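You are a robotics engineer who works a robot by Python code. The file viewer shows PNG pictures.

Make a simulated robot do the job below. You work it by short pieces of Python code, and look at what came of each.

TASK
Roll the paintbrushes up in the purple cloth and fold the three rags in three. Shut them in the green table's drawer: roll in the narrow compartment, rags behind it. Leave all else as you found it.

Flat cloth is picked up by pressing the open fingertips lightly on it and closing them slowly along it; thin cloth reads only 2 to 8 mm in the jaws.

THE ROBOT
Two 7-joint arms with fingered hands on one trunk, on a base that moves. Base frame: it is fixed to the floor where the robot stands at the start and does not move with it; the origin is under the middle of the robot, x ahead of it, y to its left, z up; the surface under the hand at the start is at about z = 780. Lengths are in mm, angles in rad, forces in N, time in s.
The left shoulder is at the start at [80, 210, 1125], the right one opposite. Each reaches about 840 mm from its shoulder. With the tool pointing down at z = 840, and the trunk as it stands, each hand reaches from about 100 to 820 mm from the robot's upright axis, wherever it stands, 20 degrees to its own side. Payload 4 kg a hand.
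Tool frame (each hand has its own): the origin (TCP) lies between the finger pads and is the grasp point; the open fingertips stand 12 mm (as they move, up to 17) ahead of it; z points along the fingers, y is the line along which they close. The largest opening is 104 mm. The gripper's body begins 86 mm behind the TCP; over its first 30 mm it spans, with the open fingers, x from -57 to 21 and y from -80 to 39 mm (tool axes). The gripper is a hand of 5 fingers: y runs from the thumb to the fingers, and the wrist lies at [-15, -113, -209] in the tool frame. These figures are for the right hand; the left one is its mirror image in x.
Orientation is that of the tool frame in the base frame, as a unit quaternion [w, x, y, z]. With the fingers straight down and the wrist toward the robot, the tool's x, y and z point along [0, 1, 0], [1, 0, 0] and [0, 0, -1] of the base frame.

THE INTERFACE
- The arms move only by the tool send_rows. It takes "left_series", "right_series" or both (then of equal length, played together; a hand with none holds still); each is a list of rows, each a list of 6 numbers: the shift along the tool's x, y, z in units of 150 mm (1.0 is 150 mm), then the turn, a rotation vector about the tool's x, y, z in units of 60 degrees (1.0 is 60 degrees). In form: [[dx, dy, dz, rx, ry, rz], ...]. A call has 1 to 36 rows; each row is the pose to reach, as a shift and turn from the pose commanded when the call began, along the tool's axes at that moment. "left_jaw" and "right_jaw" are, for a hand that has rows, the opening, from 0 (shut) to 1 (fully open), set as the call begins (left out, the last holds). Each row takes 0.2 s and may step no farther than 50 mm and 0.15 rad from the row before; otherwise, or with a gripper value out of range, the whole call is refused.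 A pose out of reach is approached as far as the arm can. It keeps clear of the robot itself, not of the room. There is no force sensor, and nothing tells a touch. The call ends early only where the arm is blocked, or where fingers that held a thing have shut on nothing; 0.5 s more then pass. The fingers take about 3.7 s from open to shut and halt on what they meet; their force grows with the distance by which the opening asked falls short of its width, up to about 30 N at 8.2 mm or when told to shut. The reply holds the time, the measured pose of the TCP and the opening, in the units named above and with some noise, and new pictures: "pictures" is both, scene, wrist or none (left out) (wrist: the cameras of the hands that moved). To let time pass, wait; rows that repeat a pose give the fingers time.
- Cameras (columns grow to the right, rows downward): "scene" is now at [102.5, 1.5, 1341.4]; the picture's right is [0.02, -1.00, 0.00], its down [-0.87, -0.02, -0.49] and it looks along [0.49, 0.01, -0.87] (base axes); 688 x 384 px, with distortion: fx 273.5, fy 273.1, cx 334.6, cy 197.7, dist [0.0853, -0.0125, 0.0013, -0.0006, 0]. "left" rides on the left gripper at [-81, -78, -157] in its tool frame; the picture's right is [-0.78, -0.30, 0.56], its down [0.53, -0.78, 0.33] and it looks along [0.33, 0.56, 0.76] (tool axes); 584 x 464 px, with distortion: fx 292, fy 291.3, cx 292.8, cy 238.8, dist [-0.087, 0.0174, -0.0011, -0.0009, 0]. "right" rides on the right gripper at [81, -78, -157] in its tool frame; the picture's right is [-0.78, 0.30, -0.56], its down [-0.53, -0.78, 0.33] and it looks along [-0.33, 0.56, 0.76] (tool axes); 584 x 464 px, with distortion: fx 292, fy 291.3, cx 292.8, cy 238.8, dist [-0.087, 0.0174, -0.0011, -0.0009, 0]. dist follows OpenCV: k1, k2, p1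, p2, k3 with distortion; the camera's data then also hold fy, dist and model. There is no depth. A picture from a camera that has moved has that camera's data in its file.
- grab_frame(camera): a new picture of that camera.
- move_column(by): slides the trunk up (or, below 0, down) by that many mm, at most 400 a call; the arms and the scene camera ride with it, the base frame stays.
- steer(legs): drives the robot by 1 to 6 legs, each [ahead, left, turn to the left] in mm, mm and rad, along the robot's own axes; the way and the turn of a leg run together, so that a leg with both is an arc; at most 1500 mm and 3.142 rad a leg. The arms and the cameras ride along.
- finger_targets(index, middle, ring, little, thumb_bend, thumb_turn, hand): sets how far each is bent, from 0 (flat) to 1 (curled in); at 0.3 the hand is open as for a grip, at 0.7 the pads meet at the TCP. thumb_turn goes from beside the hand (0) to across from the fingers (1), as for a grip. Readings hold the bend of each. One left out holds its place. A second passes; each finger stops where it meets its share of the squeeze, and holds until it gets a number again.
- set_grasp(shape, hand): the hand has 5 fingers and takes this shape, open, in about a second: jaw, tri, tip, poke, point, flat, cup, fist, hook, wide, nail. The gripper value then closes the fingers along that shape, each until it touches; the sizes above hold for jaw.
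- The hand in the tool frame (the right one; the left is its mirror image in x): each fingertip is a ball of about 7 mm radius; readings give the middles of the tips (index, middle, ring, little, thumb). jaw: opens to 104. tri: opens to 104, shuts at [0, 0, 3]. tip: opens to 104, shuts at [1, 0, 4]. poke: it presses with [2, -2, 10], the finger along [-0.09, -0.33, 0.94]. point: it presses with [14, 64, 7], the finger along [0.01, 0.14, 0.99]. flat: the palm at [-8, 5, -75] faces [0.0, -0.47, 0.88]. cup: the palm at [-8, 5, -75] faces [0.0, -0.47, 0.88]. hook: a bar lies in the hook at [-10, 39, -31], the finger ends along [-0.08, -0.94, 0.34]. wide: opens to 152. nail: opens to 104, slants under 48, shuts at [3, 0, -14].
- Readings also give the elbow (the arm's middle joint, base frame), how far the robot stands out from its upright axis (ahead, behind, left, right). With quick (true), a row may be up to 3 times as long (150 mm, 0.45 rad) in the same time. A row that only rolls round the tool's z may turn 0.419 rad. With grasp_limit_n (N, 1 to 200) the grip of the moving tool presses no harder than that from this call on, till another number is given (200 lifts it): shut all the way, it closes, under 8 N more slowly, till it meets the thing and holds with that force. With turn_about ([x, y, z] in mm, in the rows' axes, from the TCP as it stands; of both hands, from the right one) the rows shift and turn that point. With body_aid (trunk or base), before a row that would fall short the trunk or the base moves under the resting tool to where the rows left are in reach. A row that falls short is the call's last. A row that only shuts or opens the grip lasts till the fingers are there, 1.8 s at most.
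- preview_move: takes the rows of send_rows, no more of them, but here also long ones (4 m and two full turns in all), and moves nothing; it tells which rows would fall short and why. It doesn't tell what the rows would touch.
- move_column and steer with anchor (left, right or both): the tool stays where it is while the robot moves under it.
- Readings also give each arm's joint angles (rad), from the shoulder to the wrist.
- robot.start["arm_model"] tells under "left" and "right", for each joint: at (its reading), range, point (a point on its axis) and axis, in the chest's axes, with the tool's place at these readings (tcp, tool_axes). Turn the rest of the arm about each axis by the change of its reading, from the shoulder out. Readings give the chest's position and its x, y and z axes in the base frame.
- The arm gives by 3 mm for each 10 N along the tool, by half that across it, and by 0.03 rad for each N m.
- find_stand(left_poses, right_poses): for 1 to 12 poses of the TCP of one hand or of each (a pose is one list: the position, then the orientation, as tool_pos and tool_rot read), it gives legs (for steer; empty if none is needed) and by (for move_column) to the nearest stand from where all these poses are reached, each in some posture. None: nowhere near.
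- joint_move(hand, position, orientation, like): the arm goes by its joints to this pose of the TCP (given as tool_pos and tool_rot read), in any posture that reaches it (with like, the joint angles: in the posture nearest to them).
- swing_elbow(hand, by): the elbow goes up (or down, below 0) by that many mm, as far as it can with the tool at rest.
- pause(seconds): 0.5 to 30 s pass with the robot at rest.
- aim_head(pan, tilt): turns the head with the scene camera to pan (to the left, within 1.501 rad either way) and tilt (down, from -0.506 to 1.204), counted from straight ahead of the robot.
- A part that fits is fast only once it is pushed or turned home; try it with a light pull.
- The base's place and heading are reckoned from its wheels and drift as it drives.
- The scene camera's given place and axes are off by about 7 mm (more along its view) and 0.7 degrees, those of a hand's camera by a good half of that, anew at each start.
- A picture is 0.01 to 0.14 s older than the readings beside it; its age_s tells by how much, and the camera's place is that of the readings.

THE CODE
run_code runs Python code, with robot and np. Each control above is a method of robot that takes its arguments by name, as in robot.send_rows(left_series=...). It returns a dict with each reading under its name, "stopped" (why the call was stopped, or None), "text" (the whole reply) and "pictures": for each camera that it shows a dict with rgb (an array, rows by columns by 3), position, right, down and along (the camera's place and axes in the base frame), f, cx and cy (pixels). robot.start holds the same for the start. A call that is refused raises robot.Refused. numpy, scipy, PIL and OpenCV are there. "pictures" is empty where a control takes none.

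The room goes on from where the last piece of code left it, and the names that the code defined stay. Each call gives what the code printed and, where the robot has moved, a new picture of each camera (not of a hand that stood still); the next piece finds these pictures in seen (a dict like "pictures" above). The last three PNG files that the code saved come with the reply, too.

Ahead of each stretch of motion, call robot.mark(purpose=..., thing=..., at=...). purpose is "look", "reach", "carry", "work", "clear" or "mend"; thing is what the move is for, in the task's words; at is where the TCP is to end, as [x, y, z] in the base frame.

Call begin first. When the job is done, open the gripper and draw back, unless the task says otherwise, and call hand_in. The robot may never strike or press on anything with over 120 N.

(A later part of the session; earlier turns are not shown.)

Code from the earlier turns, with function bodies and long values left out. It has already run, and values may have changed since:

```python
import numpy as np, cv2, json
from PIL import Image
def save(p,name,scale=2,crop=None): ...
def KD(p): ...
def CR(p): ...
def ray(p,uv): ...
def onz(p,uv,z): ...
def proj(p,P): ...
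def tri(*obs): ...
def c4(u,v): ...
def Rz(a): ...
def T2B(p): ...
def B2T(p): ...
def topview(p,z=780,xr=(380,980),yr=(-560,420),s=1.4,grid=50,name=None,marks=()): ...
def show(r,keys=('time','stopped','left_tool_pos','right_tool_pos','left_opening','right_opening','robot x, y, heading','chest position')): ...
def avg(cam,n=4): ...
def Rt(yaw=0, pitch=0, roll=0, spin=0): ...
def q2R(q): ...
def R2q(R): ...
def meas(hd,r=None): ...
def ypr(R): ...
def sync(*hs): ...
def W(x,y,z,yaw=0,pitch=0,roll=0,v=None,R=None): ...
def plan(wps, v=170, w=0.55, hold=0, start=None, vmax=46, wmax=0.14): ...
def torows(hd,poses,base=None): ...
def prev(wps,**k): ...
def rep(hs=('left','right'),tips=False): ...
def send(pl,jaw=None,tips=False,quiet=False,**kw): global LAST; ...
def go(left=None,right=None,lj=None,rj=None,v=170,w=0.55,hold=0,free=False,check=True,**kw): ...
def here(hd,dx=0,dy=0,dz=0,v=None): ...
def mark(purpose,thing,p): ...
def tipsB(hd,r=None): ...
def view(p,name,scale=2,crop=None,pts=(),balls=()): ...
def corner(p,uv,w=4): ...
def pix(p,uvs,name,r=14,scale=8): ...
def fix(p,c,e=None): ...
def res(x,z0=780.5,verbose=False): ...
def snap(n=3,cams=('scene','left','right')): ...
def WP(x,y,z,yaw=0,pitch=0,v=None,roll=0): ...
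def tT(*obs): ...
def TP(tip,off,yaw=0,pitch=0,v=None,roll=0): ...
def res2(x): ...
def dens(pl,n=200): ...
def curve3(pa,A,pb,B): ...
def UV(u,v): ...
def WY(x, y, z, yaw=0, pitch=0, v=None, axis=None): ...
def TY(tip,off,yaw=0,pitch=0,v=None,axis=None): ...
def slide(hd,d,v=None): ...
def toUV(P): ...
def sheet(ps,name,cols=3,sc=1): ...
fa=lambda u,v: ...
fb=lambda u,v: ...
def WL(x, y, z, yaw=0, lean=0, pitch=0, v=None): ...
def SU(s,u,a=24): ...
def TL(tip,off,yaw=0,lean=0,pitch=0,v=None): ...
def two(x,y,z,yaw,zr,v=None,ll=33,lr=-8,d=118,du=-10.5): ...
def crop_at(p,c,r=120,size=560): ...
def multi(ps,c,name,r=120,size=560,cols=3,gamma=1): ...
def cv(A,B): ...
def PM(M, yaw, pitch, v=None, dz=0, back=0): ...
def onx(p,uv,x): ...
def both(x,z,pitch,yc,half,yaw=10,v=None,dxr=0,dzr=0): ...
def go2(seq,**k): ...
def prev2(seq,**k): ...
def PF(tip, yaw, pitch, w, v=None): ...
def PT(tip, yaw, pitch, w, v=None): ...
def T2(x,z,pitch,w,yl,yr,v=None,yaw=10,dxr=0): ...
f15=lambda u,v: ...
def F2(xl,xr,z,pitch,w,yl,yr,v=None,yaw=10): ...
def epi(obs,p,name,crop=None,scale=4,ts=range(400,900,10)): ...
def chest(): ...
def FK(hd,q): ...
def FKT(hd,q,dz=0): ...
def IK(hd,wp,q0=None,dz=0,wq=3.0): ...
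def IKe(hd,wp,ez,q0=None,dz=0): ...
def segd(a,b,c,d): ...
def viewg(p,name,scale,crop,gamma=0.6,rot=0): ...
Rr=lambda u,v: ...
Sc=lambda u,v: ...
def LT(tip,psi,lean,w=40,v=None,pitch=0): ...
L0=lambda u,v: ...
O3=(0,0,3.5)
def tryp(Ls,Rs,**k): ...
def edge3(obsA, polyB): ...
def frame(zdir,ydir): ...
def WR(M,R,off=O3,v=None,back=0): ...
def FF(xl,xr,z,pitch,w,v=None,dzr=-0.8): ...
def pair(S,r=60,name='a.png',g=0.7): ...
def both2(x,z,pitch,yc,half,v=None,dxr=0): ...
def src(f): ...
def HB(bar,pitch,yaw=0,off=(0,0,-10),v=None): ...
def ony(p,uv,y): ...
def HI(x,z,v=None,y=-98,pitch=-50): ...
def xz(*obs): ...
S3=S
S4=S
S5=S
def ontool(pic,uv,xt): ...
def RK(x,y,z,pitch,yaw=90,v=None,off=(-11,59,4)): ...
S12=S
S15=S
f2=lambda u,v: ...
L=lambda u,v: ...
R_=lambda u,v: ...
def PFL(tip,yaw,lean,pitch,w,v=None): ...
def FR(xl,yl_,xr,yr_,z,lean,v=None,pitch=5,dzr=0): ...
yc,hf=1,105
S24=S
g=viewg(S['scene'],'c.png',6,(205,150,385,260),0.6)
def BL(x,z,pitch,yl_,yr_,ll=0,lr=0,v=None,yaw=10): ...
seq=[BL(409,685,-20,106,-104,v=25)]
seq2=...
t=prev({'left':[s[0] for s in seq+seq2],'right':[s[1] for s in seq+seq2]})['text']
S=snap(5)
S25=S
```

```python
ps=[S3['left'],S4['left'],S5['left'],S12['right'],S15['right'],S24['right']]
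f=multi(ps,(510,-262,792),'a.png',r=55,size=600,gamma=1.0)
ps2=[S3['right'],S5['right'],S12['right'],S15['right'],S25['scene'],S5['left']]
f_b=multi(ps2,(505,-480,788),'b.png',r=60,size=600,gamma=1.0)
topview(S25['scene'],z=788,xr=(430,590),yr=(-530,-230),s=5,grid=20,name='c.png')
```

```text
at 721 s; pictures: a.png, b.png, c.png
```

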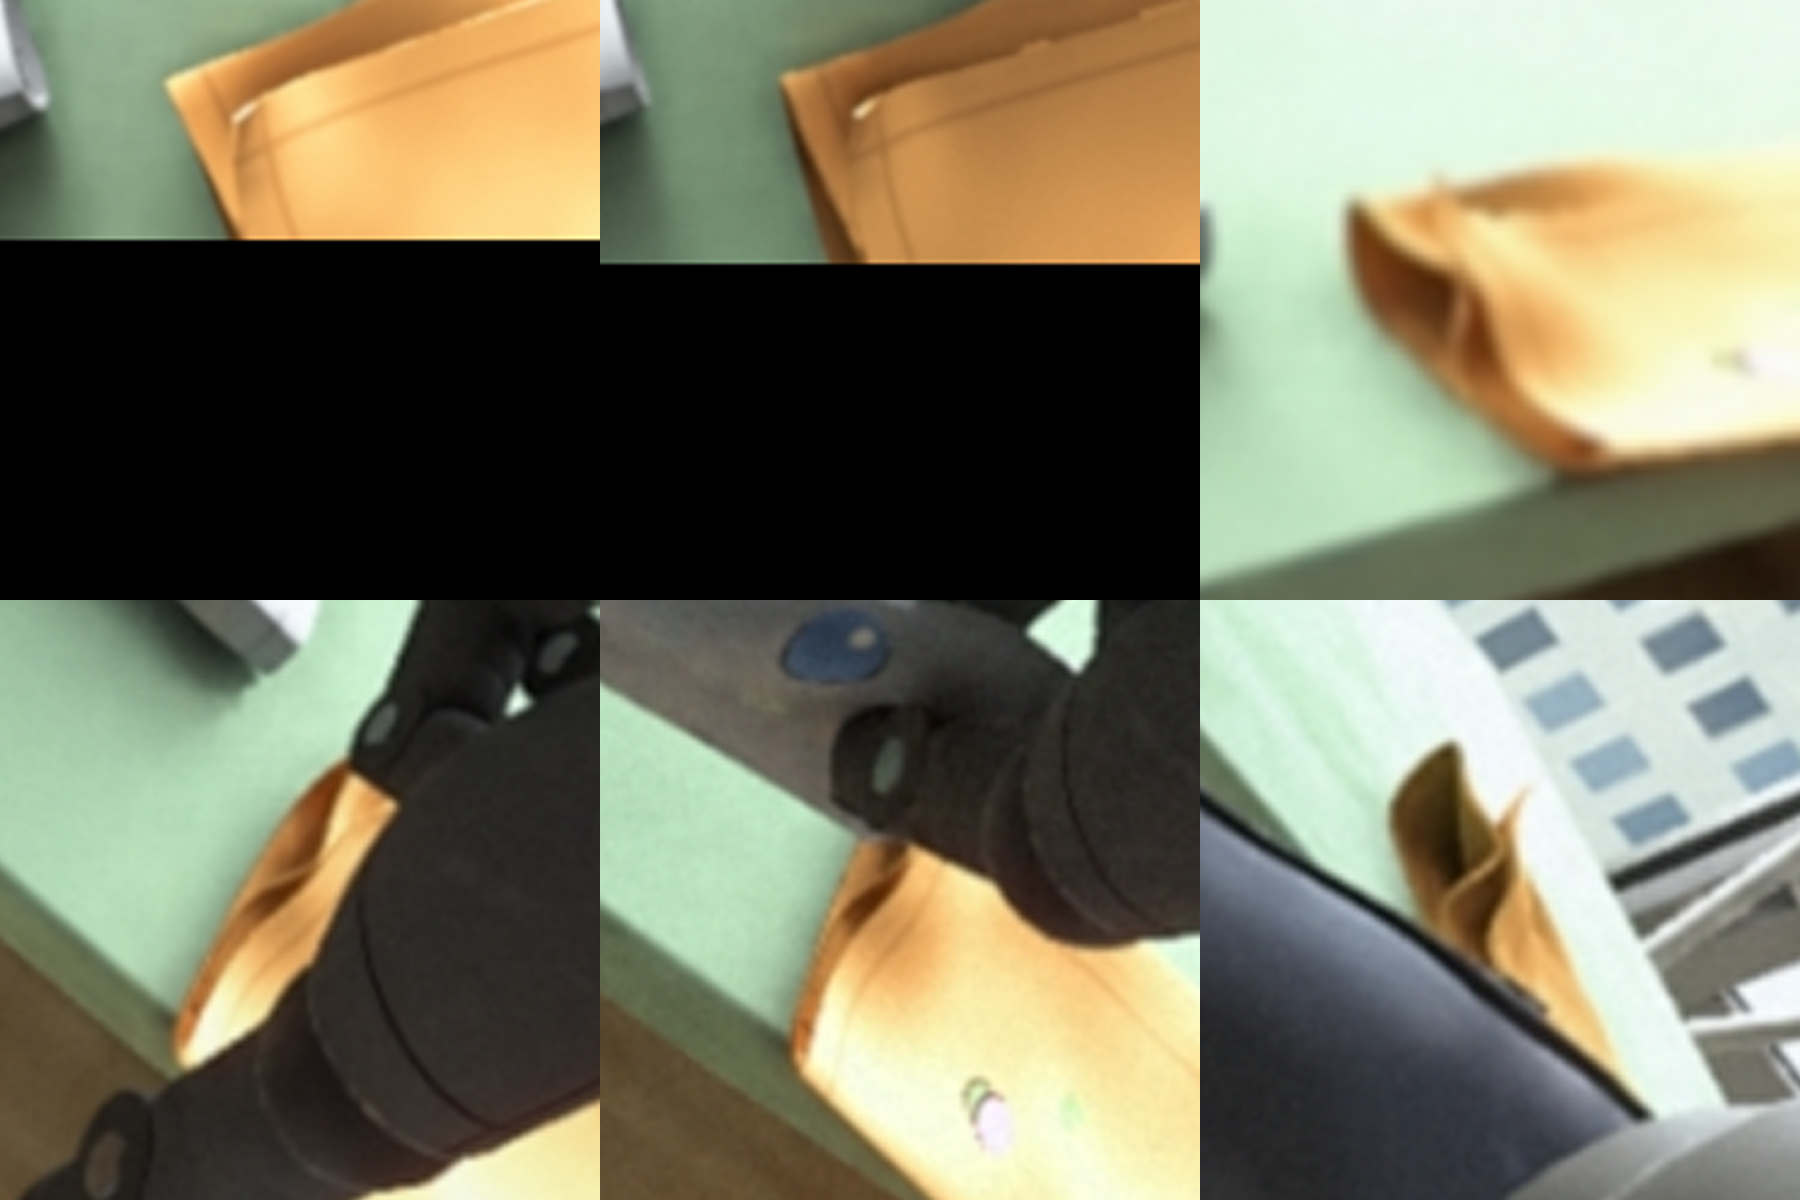

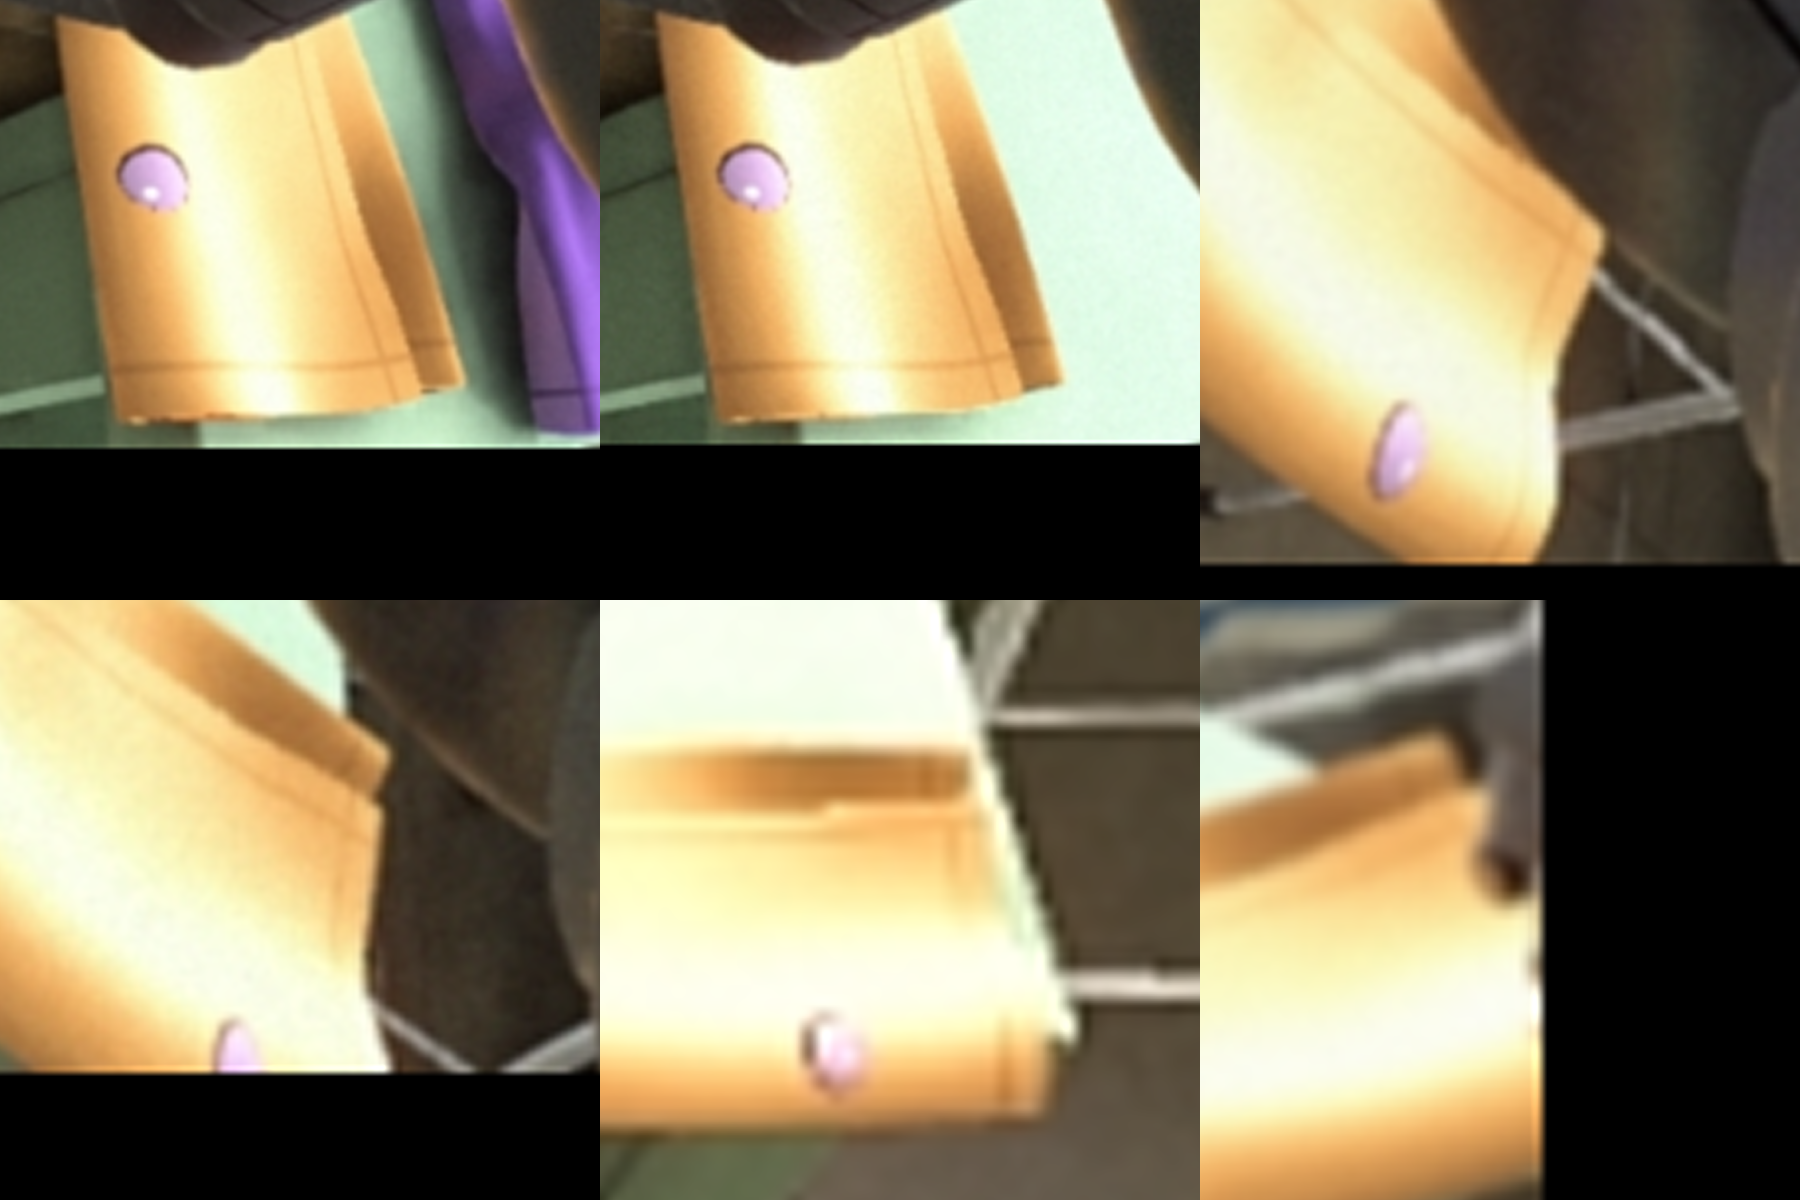

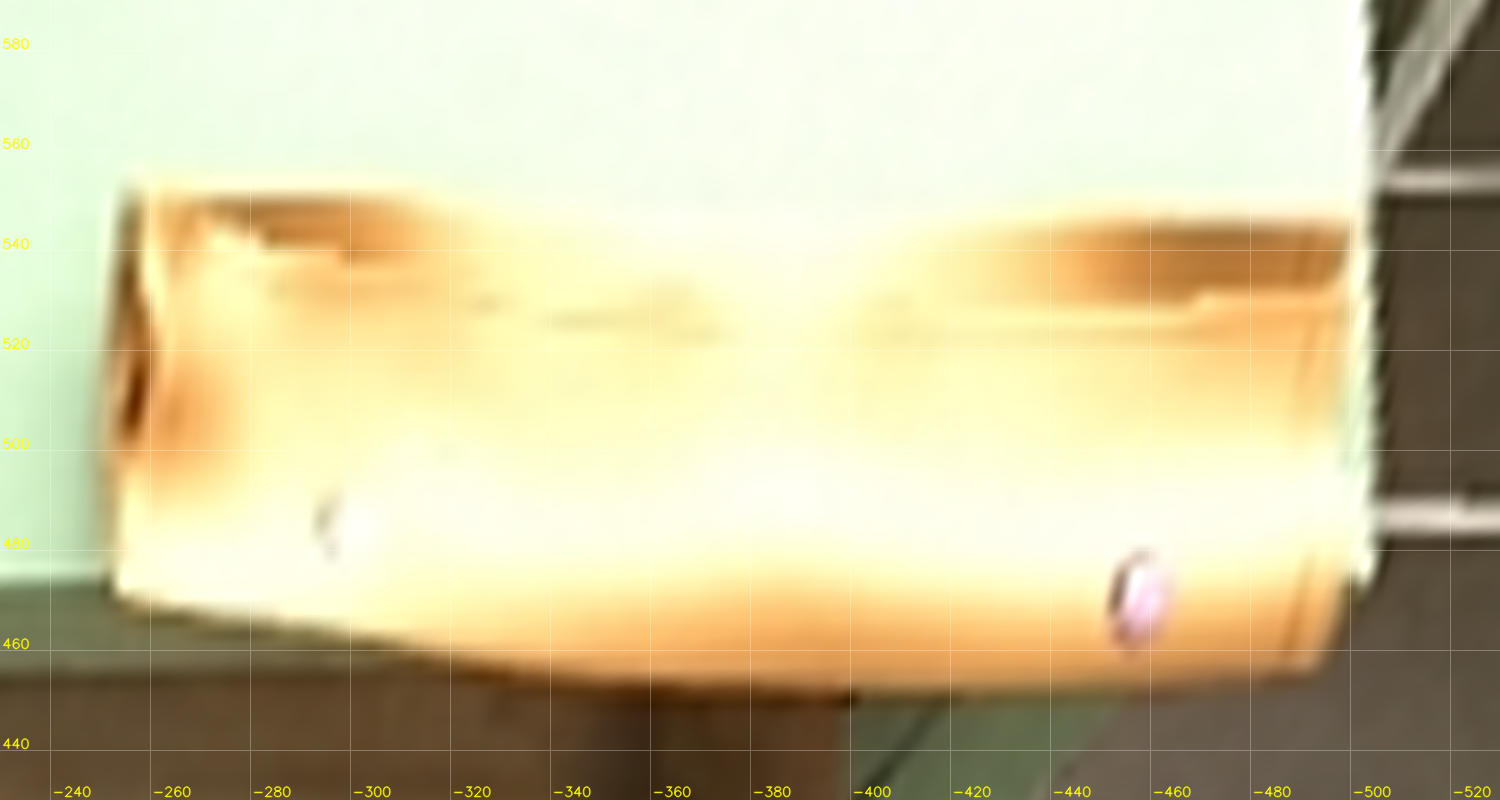

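```python
print('far crease',tT(f(1355,200),f(347,770),f(1453,740),f(166,80),f(782,75)))
print('outer corner',tT(f(1440,178),f(1527,790),f(234,120),f(853,117)))
print('hump',tT(f(1462,275),f(320,855),f(1497,858)))
print('touch',tT(f(1452,350),f(265,895),f(1445,905)))
print('kink',tT(f(1582,440),f(190,1005),f(807,1022)))
print('near apex',tT(f(1600,460),f(180,1050),f(800,1065)))
print('R far',tT(f_b(463,385),f_b(388,752)),'R outer corner',tT(f_b(422,398),f_b(382,808),f_b(1605,245)))
f3=multi([S5['left'],S12['right'],S15['right']],(490,-254,788),'a.png',r=26,size=620,gamma=1.6)
```

```text
far crease (array([ 545.6, -254.9,  794.8]), [0.1, 4.7, 2.3, 1.8, 1.8])
outer corner (array([ 537.5, -264.1,  801.7]), [1.1, 1.2, 0.8, 0.9])
hump (array([ 519. , -259.3,  794.1]), [0.7, 0.9, 0.9])
touch (array([ 510.1, -256.2,  784.7]), [1.8, 0.9, 0.9])
kink (array([ 477.7, -253.7,  788. ]), [1.6, 1.3, 0.6])
near apex (array([ 471.1, -255.6,  787. ]), [0.9, 0.6, 0.4])
R far (array([ 538.6, -496.9,  797.2]), [0.0, 0.0]) R outer corner (array([ 527.4, -498. ,  794.5]), [0.3, 1.3, 1.4])
at 721 s; pictures: a.png
```

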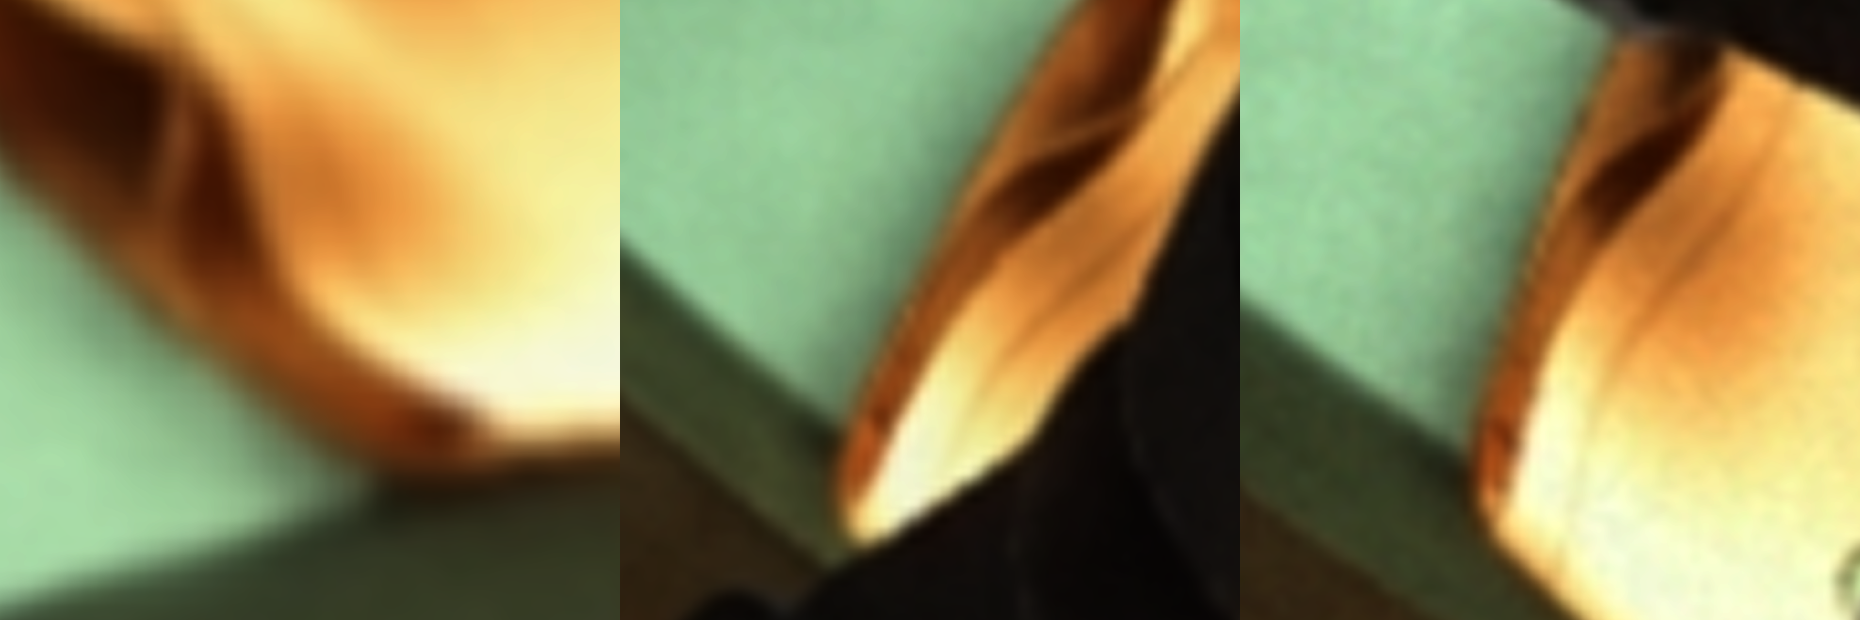

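```python
def FO(xl,yl_,xr,yr_,z,v=None,pitch=5,dzr=-0.8): return PF((xl,yl_,z),-10,pitch,60,v),PF((xr,yr_,z+dzr),10,pitch,60,v)
seqA=[BL(405,825,-8,70,-190,-3,0,v=130),FO(470,-130,465,-360,850,160,0),FO(514,-273,500,-477,815,130),FO(517,-276,502,-479,787.8,25)]
seqB=[FO(493,-156,492,-359.5,787.8,55)]
yl,yr=-149,-364
seqC=[T2(419,800,-4,60,yl+4,yr-6,v=60),T2(421,776,-24,60,yl+3,yr-4,v=60),T2(438,751,-43,60,yl,yr,v=60),T2(463,754,-42,48,yl,yr,v=50),T2(467.5,777,-40,38,yl,yr,v=35),T2(471,791,-40,3,yl,yr,v=15)]
yc,hf=(yl+yr)/2,(yl-yr)/2-1
seqD=[both(482,838,-28,yc,hf),both(474,875,-16,yc,hf),both(436,800,-22,yc,hf),both(438,730,-25,yc,hf),both(415,690,-28,yc,hf),both(430,684,-28,yc,hf),both(400,690,-24,yc,hf+10)]
for nm,sq in (('A',seqA+seqB),('all',seqA+seqB+seqC+seqD)):
    t=prev({'left':[s[0] for s in sq],'right':[s[1] for s in sq]})['text']; print(nm,t[:300].replace('\n',' '))
```

```text
A every row is in reach left fingertips at the last pose, as now bent (base frame): [[501.0, -7.0, 788.0], [480.0, -2.0, 842.0], [475.0, 15.0, 849.0], [473.0, 26.0, 856.0], [458.0, -13.0, 793.0]] right fingertips at the last pose, as now bent (base frame): [[561.0, -207.0, 788.0], [545.0, -224.0, 841.
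all every row is in reach left fingertips at the last pose, as now bent (base frame): [[443.0, -15.0, 697.0], [398.0, -12.0, 734.0], [391.0, 4.0, 739.0], [385.0, 14.0, 745.0], [403.0, -20.0, 680.0]] right fingertips at the last pose, as now bent (base frame): [[509.0, -230.0, 698.0], [473.0, -258.0, 734
at 721 s; pictures: scene
```

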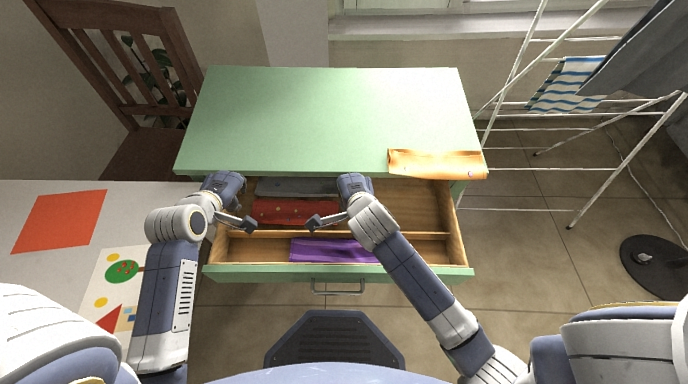

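```python
mark('reach','orange rag',(474,-378,796))
go2(seqA,lj=60,rj=60,tips=True)
mark('work','orange rag',(457,-258,796))
go2(seqB)
S=snap(3); S26=S
a=topview(S['left'],z=786,xr=(420,560),yr=(-260,-110),s=5,grid=10); b=topview(S['right'],z=786,xr=(420,560),yr=(-410,-260),s=5,grid=10)
Image.fromarray(np.hstack([a,b])).save('a.png')
viewg(S['left'],'b.png',2,None,1.2); viewg(S['right'],'c.png',2,None,1.2)
```

```text
t=725.6 
  left pos [ 480.9 -271.2  796.5] ypr [-9.9  4.7  0.1] err [ 0.4 -1.6  1.4] open 59.3 q [-0.86, 0.75, 0.18, 1.05, -0.41, -1.3, 0.54] elbow [165. -56. 931.]
    tips [[-0.2, 36.8, 4.1], [7.6, -4.4, -46.9], [25.0, -6.9, -54.5], [36.0, -8.4, -61.3], [-0.4, -37.9, 2.9]] bend [0.47, 0.93, 0.95, 0.96, 0.48, 1.0]
  right pos [ 465.2 -486.2  796.5] ypr [ 9.9  4.6 -0.1] err [-0.4 -0.7  2.2] open 58.5 q [-0.18, 0.64, 1.03, 1.53, -0.06, -1.56, -1.03] elbow [ 209. -284.  917.]
    tips [[0.0, 37.1, 3.6], [-8.3, -4.4, -46.1], [-25.7, -7.0, -54.5], [-37.1, -8.4, -62.0], [-0.8, -37.9, 3.5]] bend [0.47, 0.93, 0.95, 0.96, 0.47, 1.0]
t=728.4 
  left pos [ 457.  -152.3  796.6] ypr [-10.1   4.3  -0.1] err [ 0.4 -2.7  1.5] open 63.5 q [-0.75, 0.45, 0.23, 1.51, -0.28, -1.4, 0.31] elbow [123.   9. 886.]
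  right pos [ 455.5 -368.   796.3] ypr [ 9.7  4.5 -0.2] err [-0. -2.  2.] open 60.4 q [-0.62, 0.46, 1.08, 1.74, -0.06, -1.49, -0.68] elbow [ 135. -243.  891.]
at 729 s; pictures: scene, right, left, a.png, b.png, c.png
```

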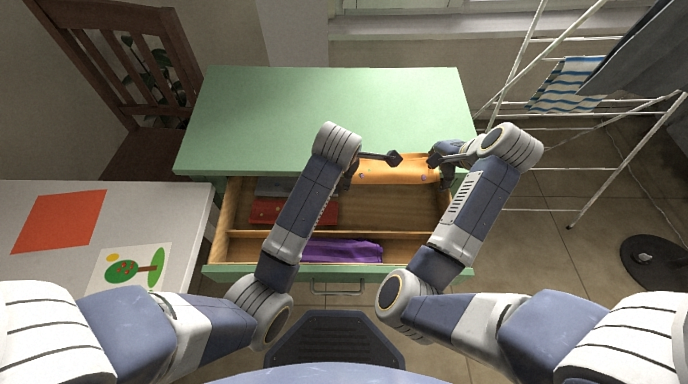

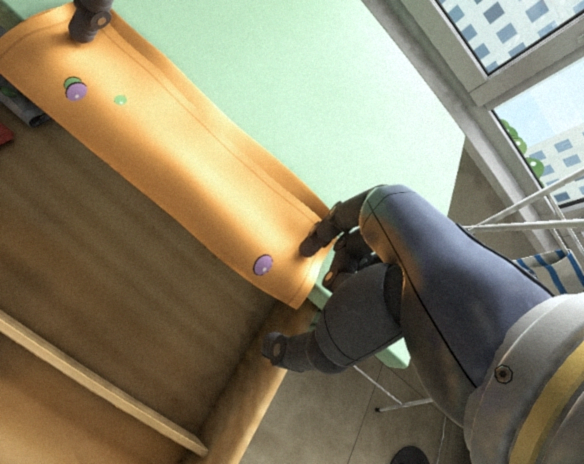

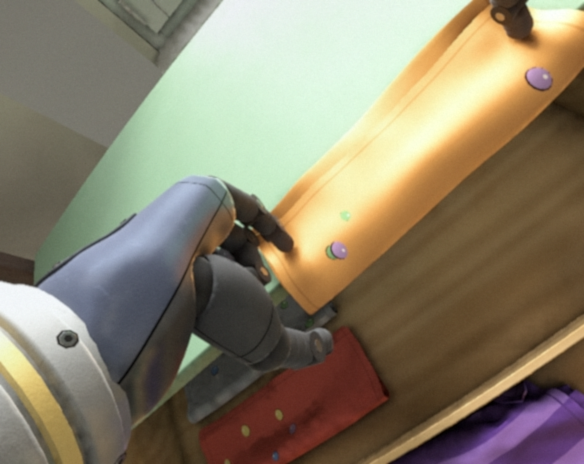

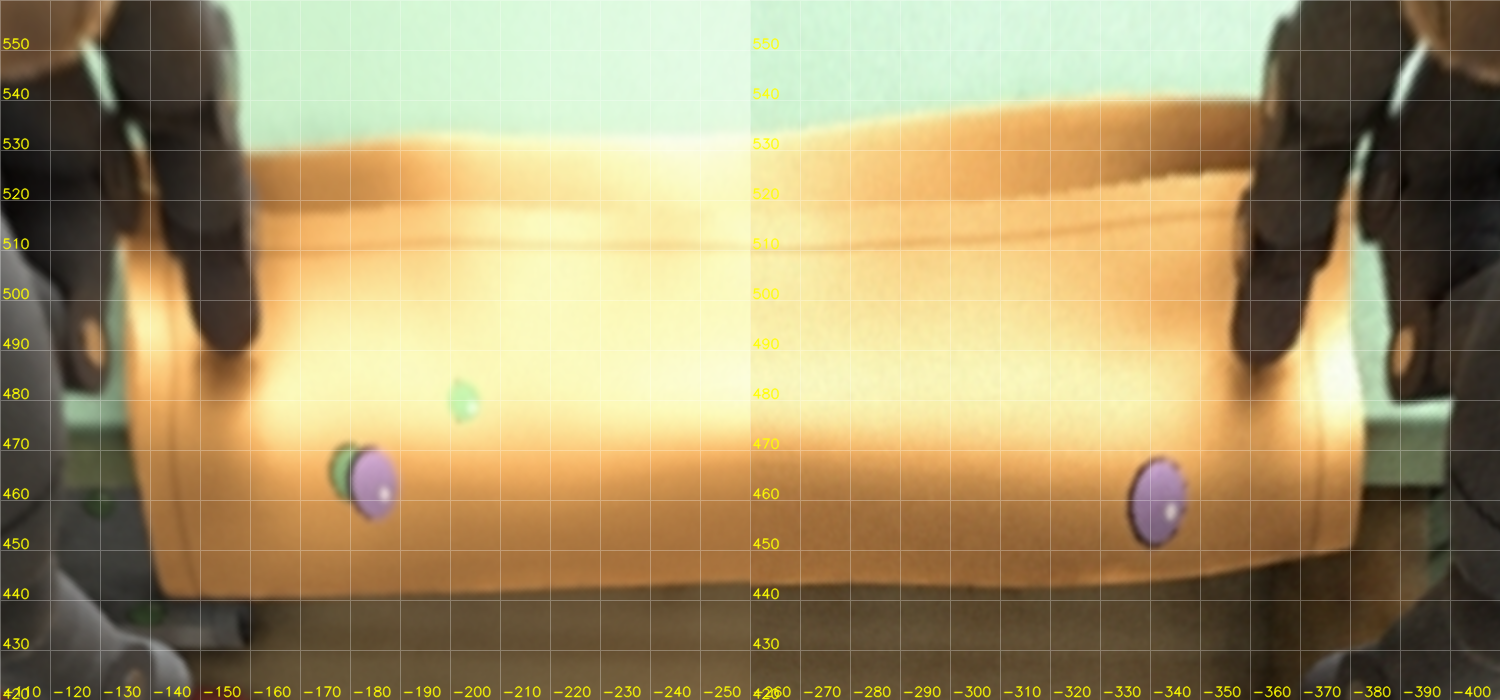

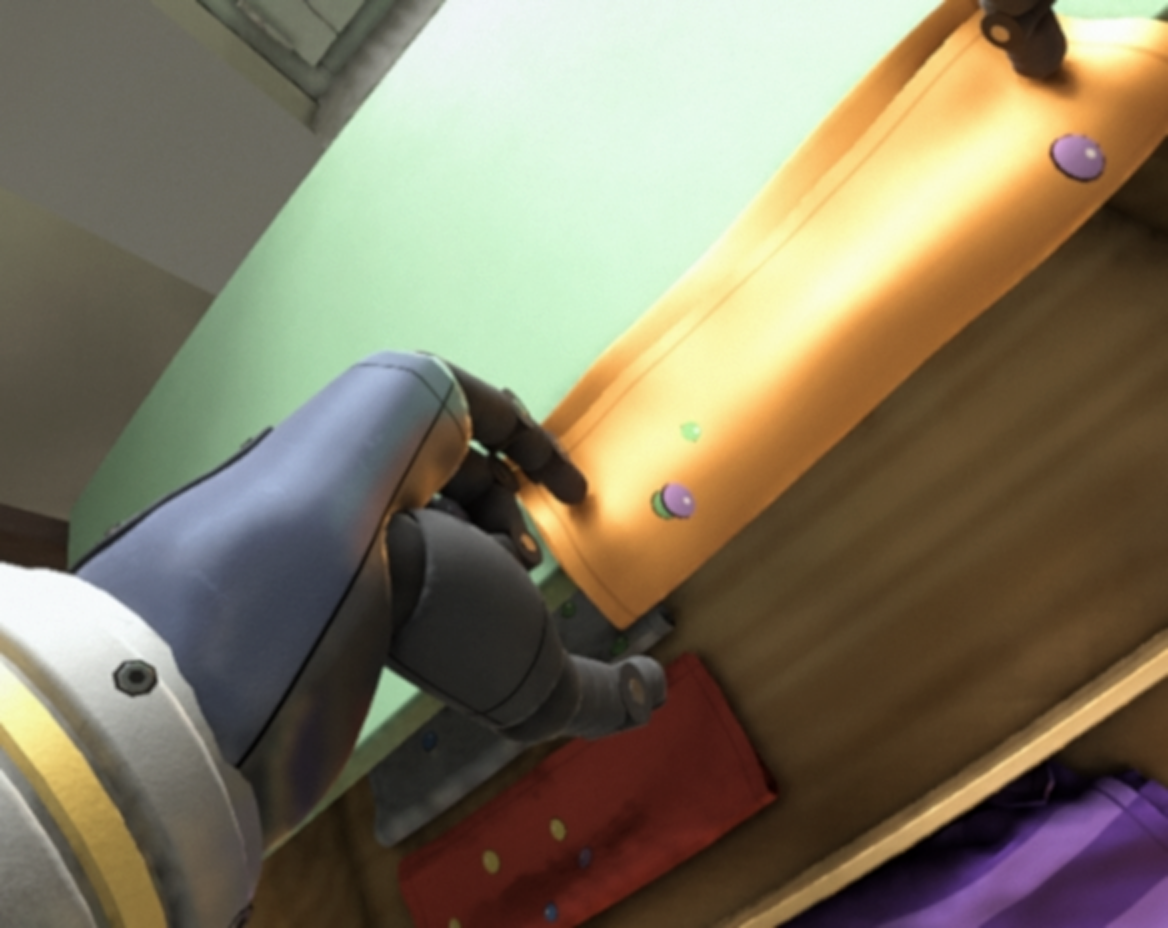

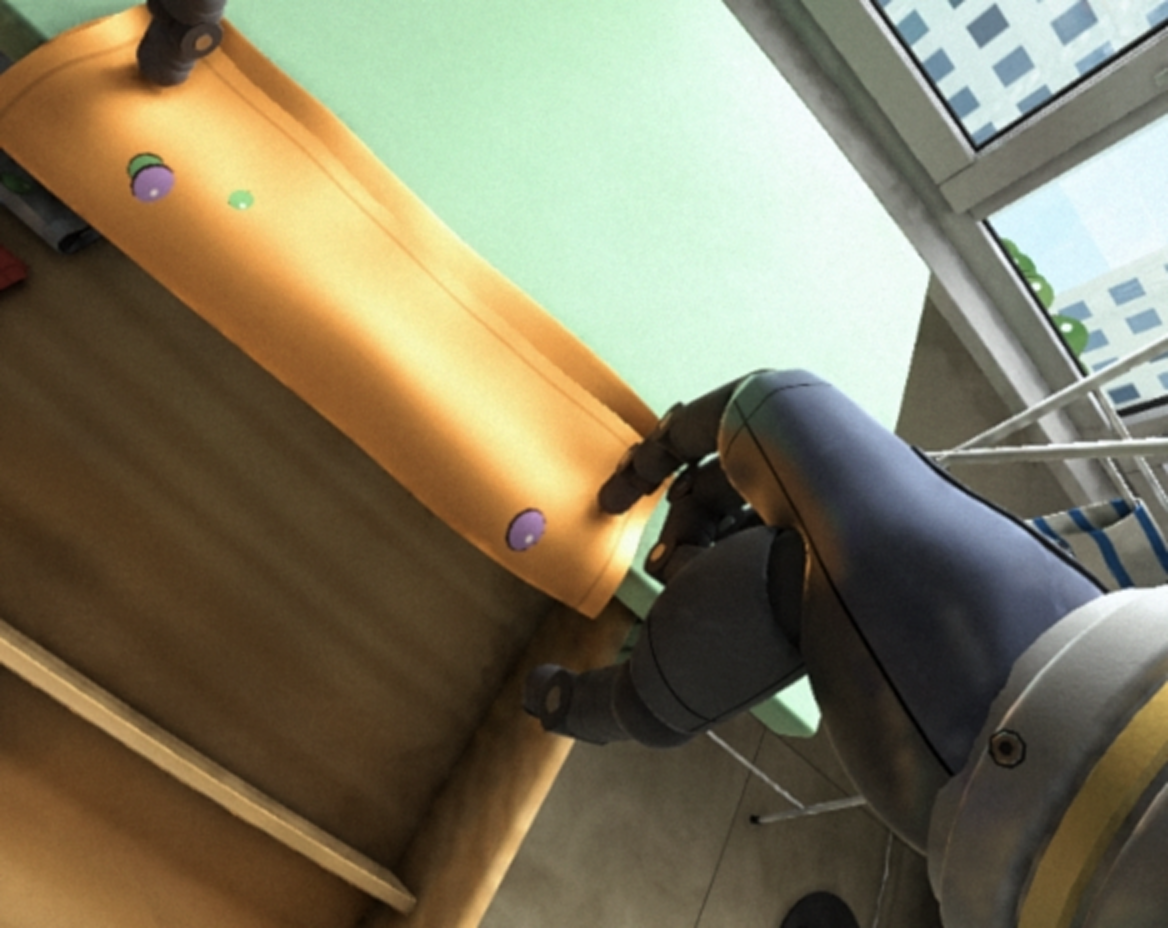

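```python
g=viewg(S['scene'],'a.png',12,(340,140,460,200),1.3)
print(B2T(S['left']['position']),B2T(S['right']['position']))
print('spots',tT(L(678,500),R_(153,183)),tT(L(1078,157),R_(526,529)))
```

```text
[ 377.8 -214.4  961.2] [ 373.6 -293.9  962. ]
spots (array([ 465. , -184.1,  782. ]), [0.1, 0.1]) (array([ 461.3, -342.5,  782.4]), [0.1, 0.1])
at 729 s; pictures: a.png
```

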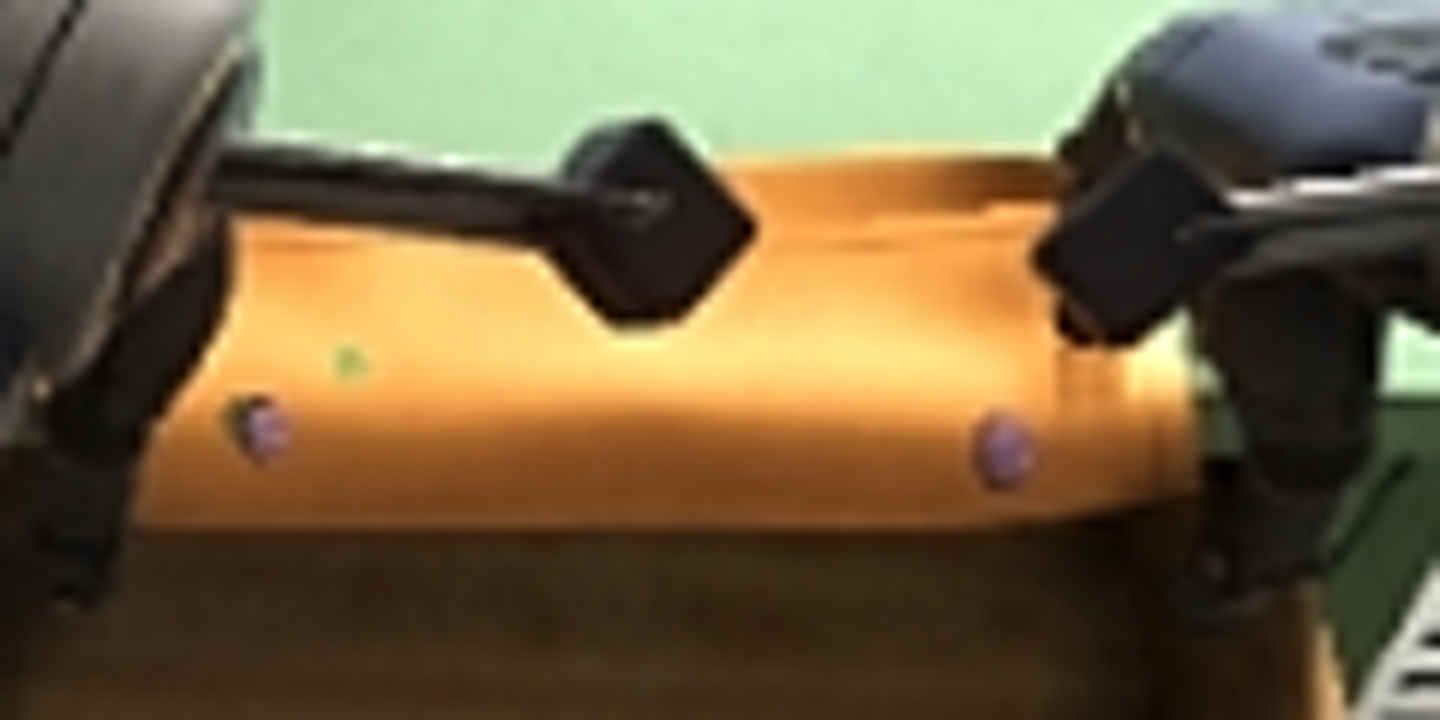

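```python
sc=S['scene']; G=lambda u,v:(sc,g(u,v))
print('check spots',tT(L(678,500),R_(153,183),G(265,427)),tT(L(1078,157),R_(526,529),G(1003,452)))
poly=[G(20,528),G(140,528),G(500,530),G(950,530),G(1080,513),G(1195,492)]
print(edge3([L(626,627),L(700,568),L(850,425),L(1000,300),L(1150,160)],poly))
print(edge3([R_(100,234),R_(300,400),R_(480,548),R_(593,617)],poly))
print('right corner',tT(R_(593,617),G(1195,492)))
```

```text
check spots (array([ 464.8, -184.3,  782.8]), [0.1, 0.3, 0.3]) (array([ 461.3, -342.4,  782.4]), [0.1, 0.1, 0.1])
[(array([ 446.3, -138.9,  770.2]), np.float64(0.1)), (array([ 445. , -174.1,  772.3]), np.float64(0.3)), (array([ 453.5, -243.5,  761. ]), np.float64(0.4)), (array([ 447.5, -299.6,  773. ]), np.float64(0.4)), (array([ 446.4, -351.5,  780.4]), np.float64(0.1))]
[(array([ 445.1, -184.5,  772.7]), np.float64(0.1)), (array([ 447.8, -258.9,  771.4]), np.float64(0.3)), (array([ 450.6, -336.3,  768.5]), np.float64(0.0)), (array([ 453.7, -383. ,  779.8]), np.float64(0.3))]
right corner (array([ 453.7, -382.8,  779.4]), [0.4, 0.4])
at 729 s; pictures: none, as the robot has not moved
```

```python
yl,yr=-151,-368
go2([FO(493,-156,485.5,-359.5,787.8,20)],quiet=True)
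seq=[T2(416,800,-4,60,yl+4,yr-5,v=60),T2(417,774,-24,60,yl+3,yr-3,v=60),T2(434,750,-43,60,yl,yr,v=60)]
seq2=[T2(462,752,-42,48,yl,yr,v=50),T2(467,764,-41,42,yl,yr,v=35),T2(467.5,779,-40,34,yl,yr,v=35)]
t=prev({'left':[s[0] for s in seq+seq2],'right':[s[1] for s in seq+seq2]})['text']; print(t[:100].replace('\n',' '))
assert t.startswith('every row')
mark('reach','orange rag',(476,-260,798))
go2(seq,quiet=True)
go2(seq2,lj=34,rj=34,tips=True)
S=snap(2); S27=S
pair(S,50,g=1.0)
```

```text
every row is in reach left fingertips at the last pose, as now bent (base frame): [[539.0, -2.0, 817
t=733.9 
  left pos [ 484.4 -154.2  795.3] ypr [ -9.9 -39.9  -0.2] err [ 0.3 -0.2 -1.7] open 35.0 q [-0.84, 0.05, 0.15, 1.52, -1.15, -0.56, 1.2] elbow [ 38.  92. 864.]
    tips [[0.3, 22.7, 4.4], [9.5, -5.0, -47.6], [25.4, -6.7, -55.9], [37.0, -7.5, -62.7], [0.1, -26.3, 3.1]] bend [0.57, 0.94, 0.96, 0.97, 0.56, 1.0]
  right pos [ 484.  -365.1  797.1] ypr [  9.8 -40.1   0.1] err [-0.1  0.   0.1] open 36.5 q [-1.17, -0.48, 1.06, 1.69, 0.94, -0.12, -0.53] elbow [ -31. -459.  903.]
    tips [[0.7, 23.4, 4.3], [-9.6, -4.2, -46.9], [-25.7, -7.0, -54.5], [-35.5, -8.4, -63.0], [0.1, -25.1, 2.4]] bend [0.57, 0.93, 0.95, 0.96, 0.56, 1.0]
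at 734 s; pictures: scene, right, left, a.png
```

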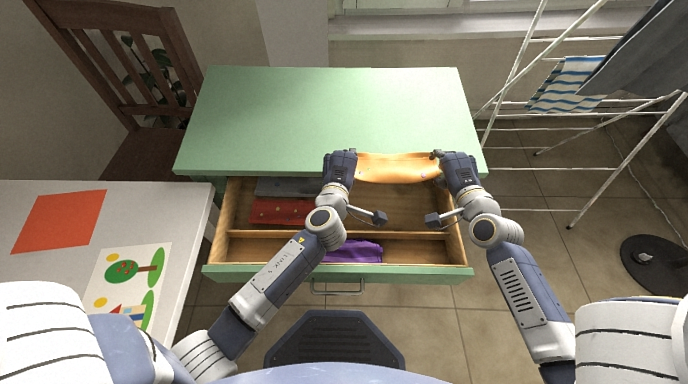

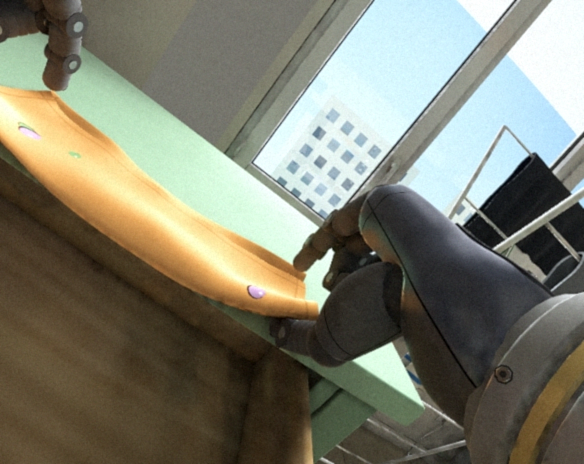

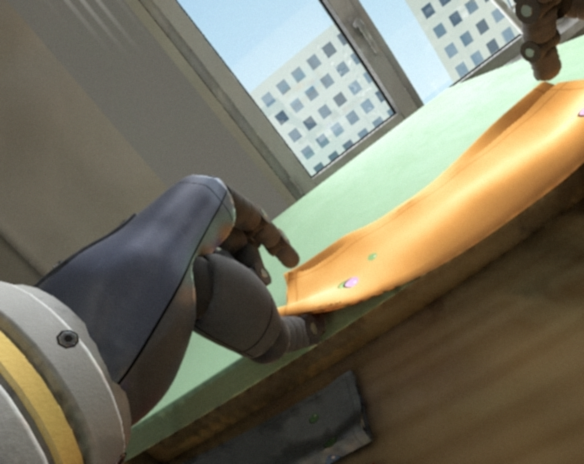

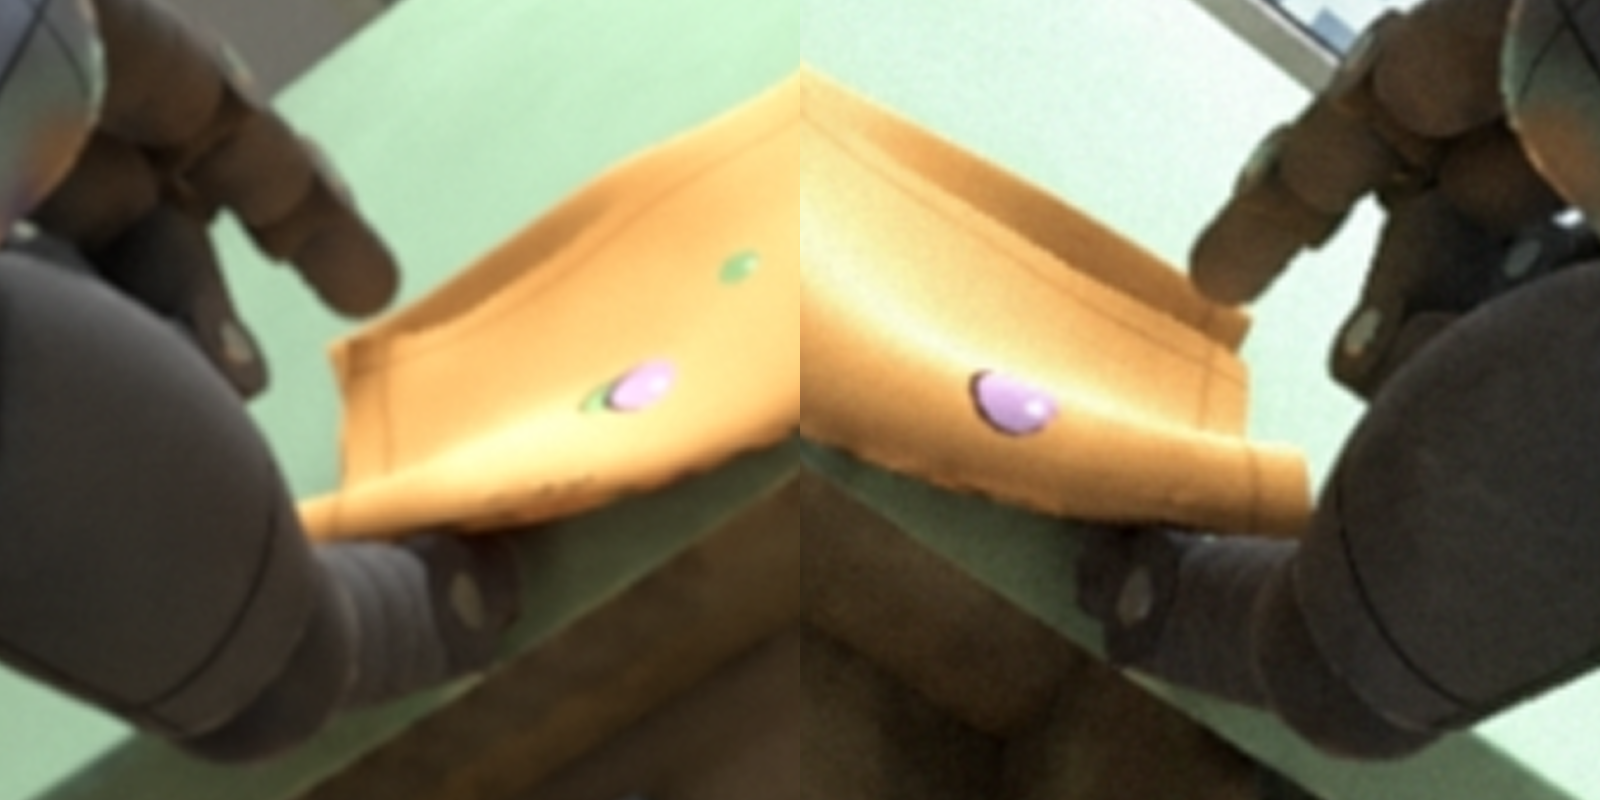

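```python
fin=T2(471,790,-40,3,yl,yr,v=15); fin[0]['p']=fin[0]['p']+[0,0,1.5]
go2([fin],lj=0,rj=0,hold=7,grasp_limit_n=15,tips=True)
S=snap(2); S28=S
pair(S,50,g=1.0)
```

```text
t=736.4 
  left pos [ 476.7 -152.1  798.4] ypr [ -9.9 -40.   -0.2] err [ 0.8 -0.2 -1.2] open 3.0 q [-0.85, 0.02, 0.14, 1.55, -1.14, -0.58, 1.2] elbow [ 33.  98. 864.]
    tips [[-1.9, 1.2, 3.0], [8.6, -4.0, -47.5], [25.1, -7.0, -54.6], [35.5, -8.5, -62.9], [0.2, -16.3, 2.8]] bend [0.71, 0.93, 0.95, 0.96, 0.65, 1.0]
  right pos [ 475.5 -366.6  797.3] ypr [  9.7 -40.1   0.3] err [-0.4  0.5 -0.8] open 0.0 q [-1.13, -0.51, 1.01, 1.71, 0.95, -0.1, -0.52] elbow [ -38. -464.  908.]
    tips [[1.6, 6.4, 5.3], [-9.6, -4.2, -46.9], [-23.9, -7.1, -55.8], [-35.5, -8.4, -63.0], [-0.4, -10.4, 4.2]] bend [0.67, 0.93, 0.95, 0.96, 0.7, 1.0]
at 737 s; pictures: scene, right, left, a.png
```

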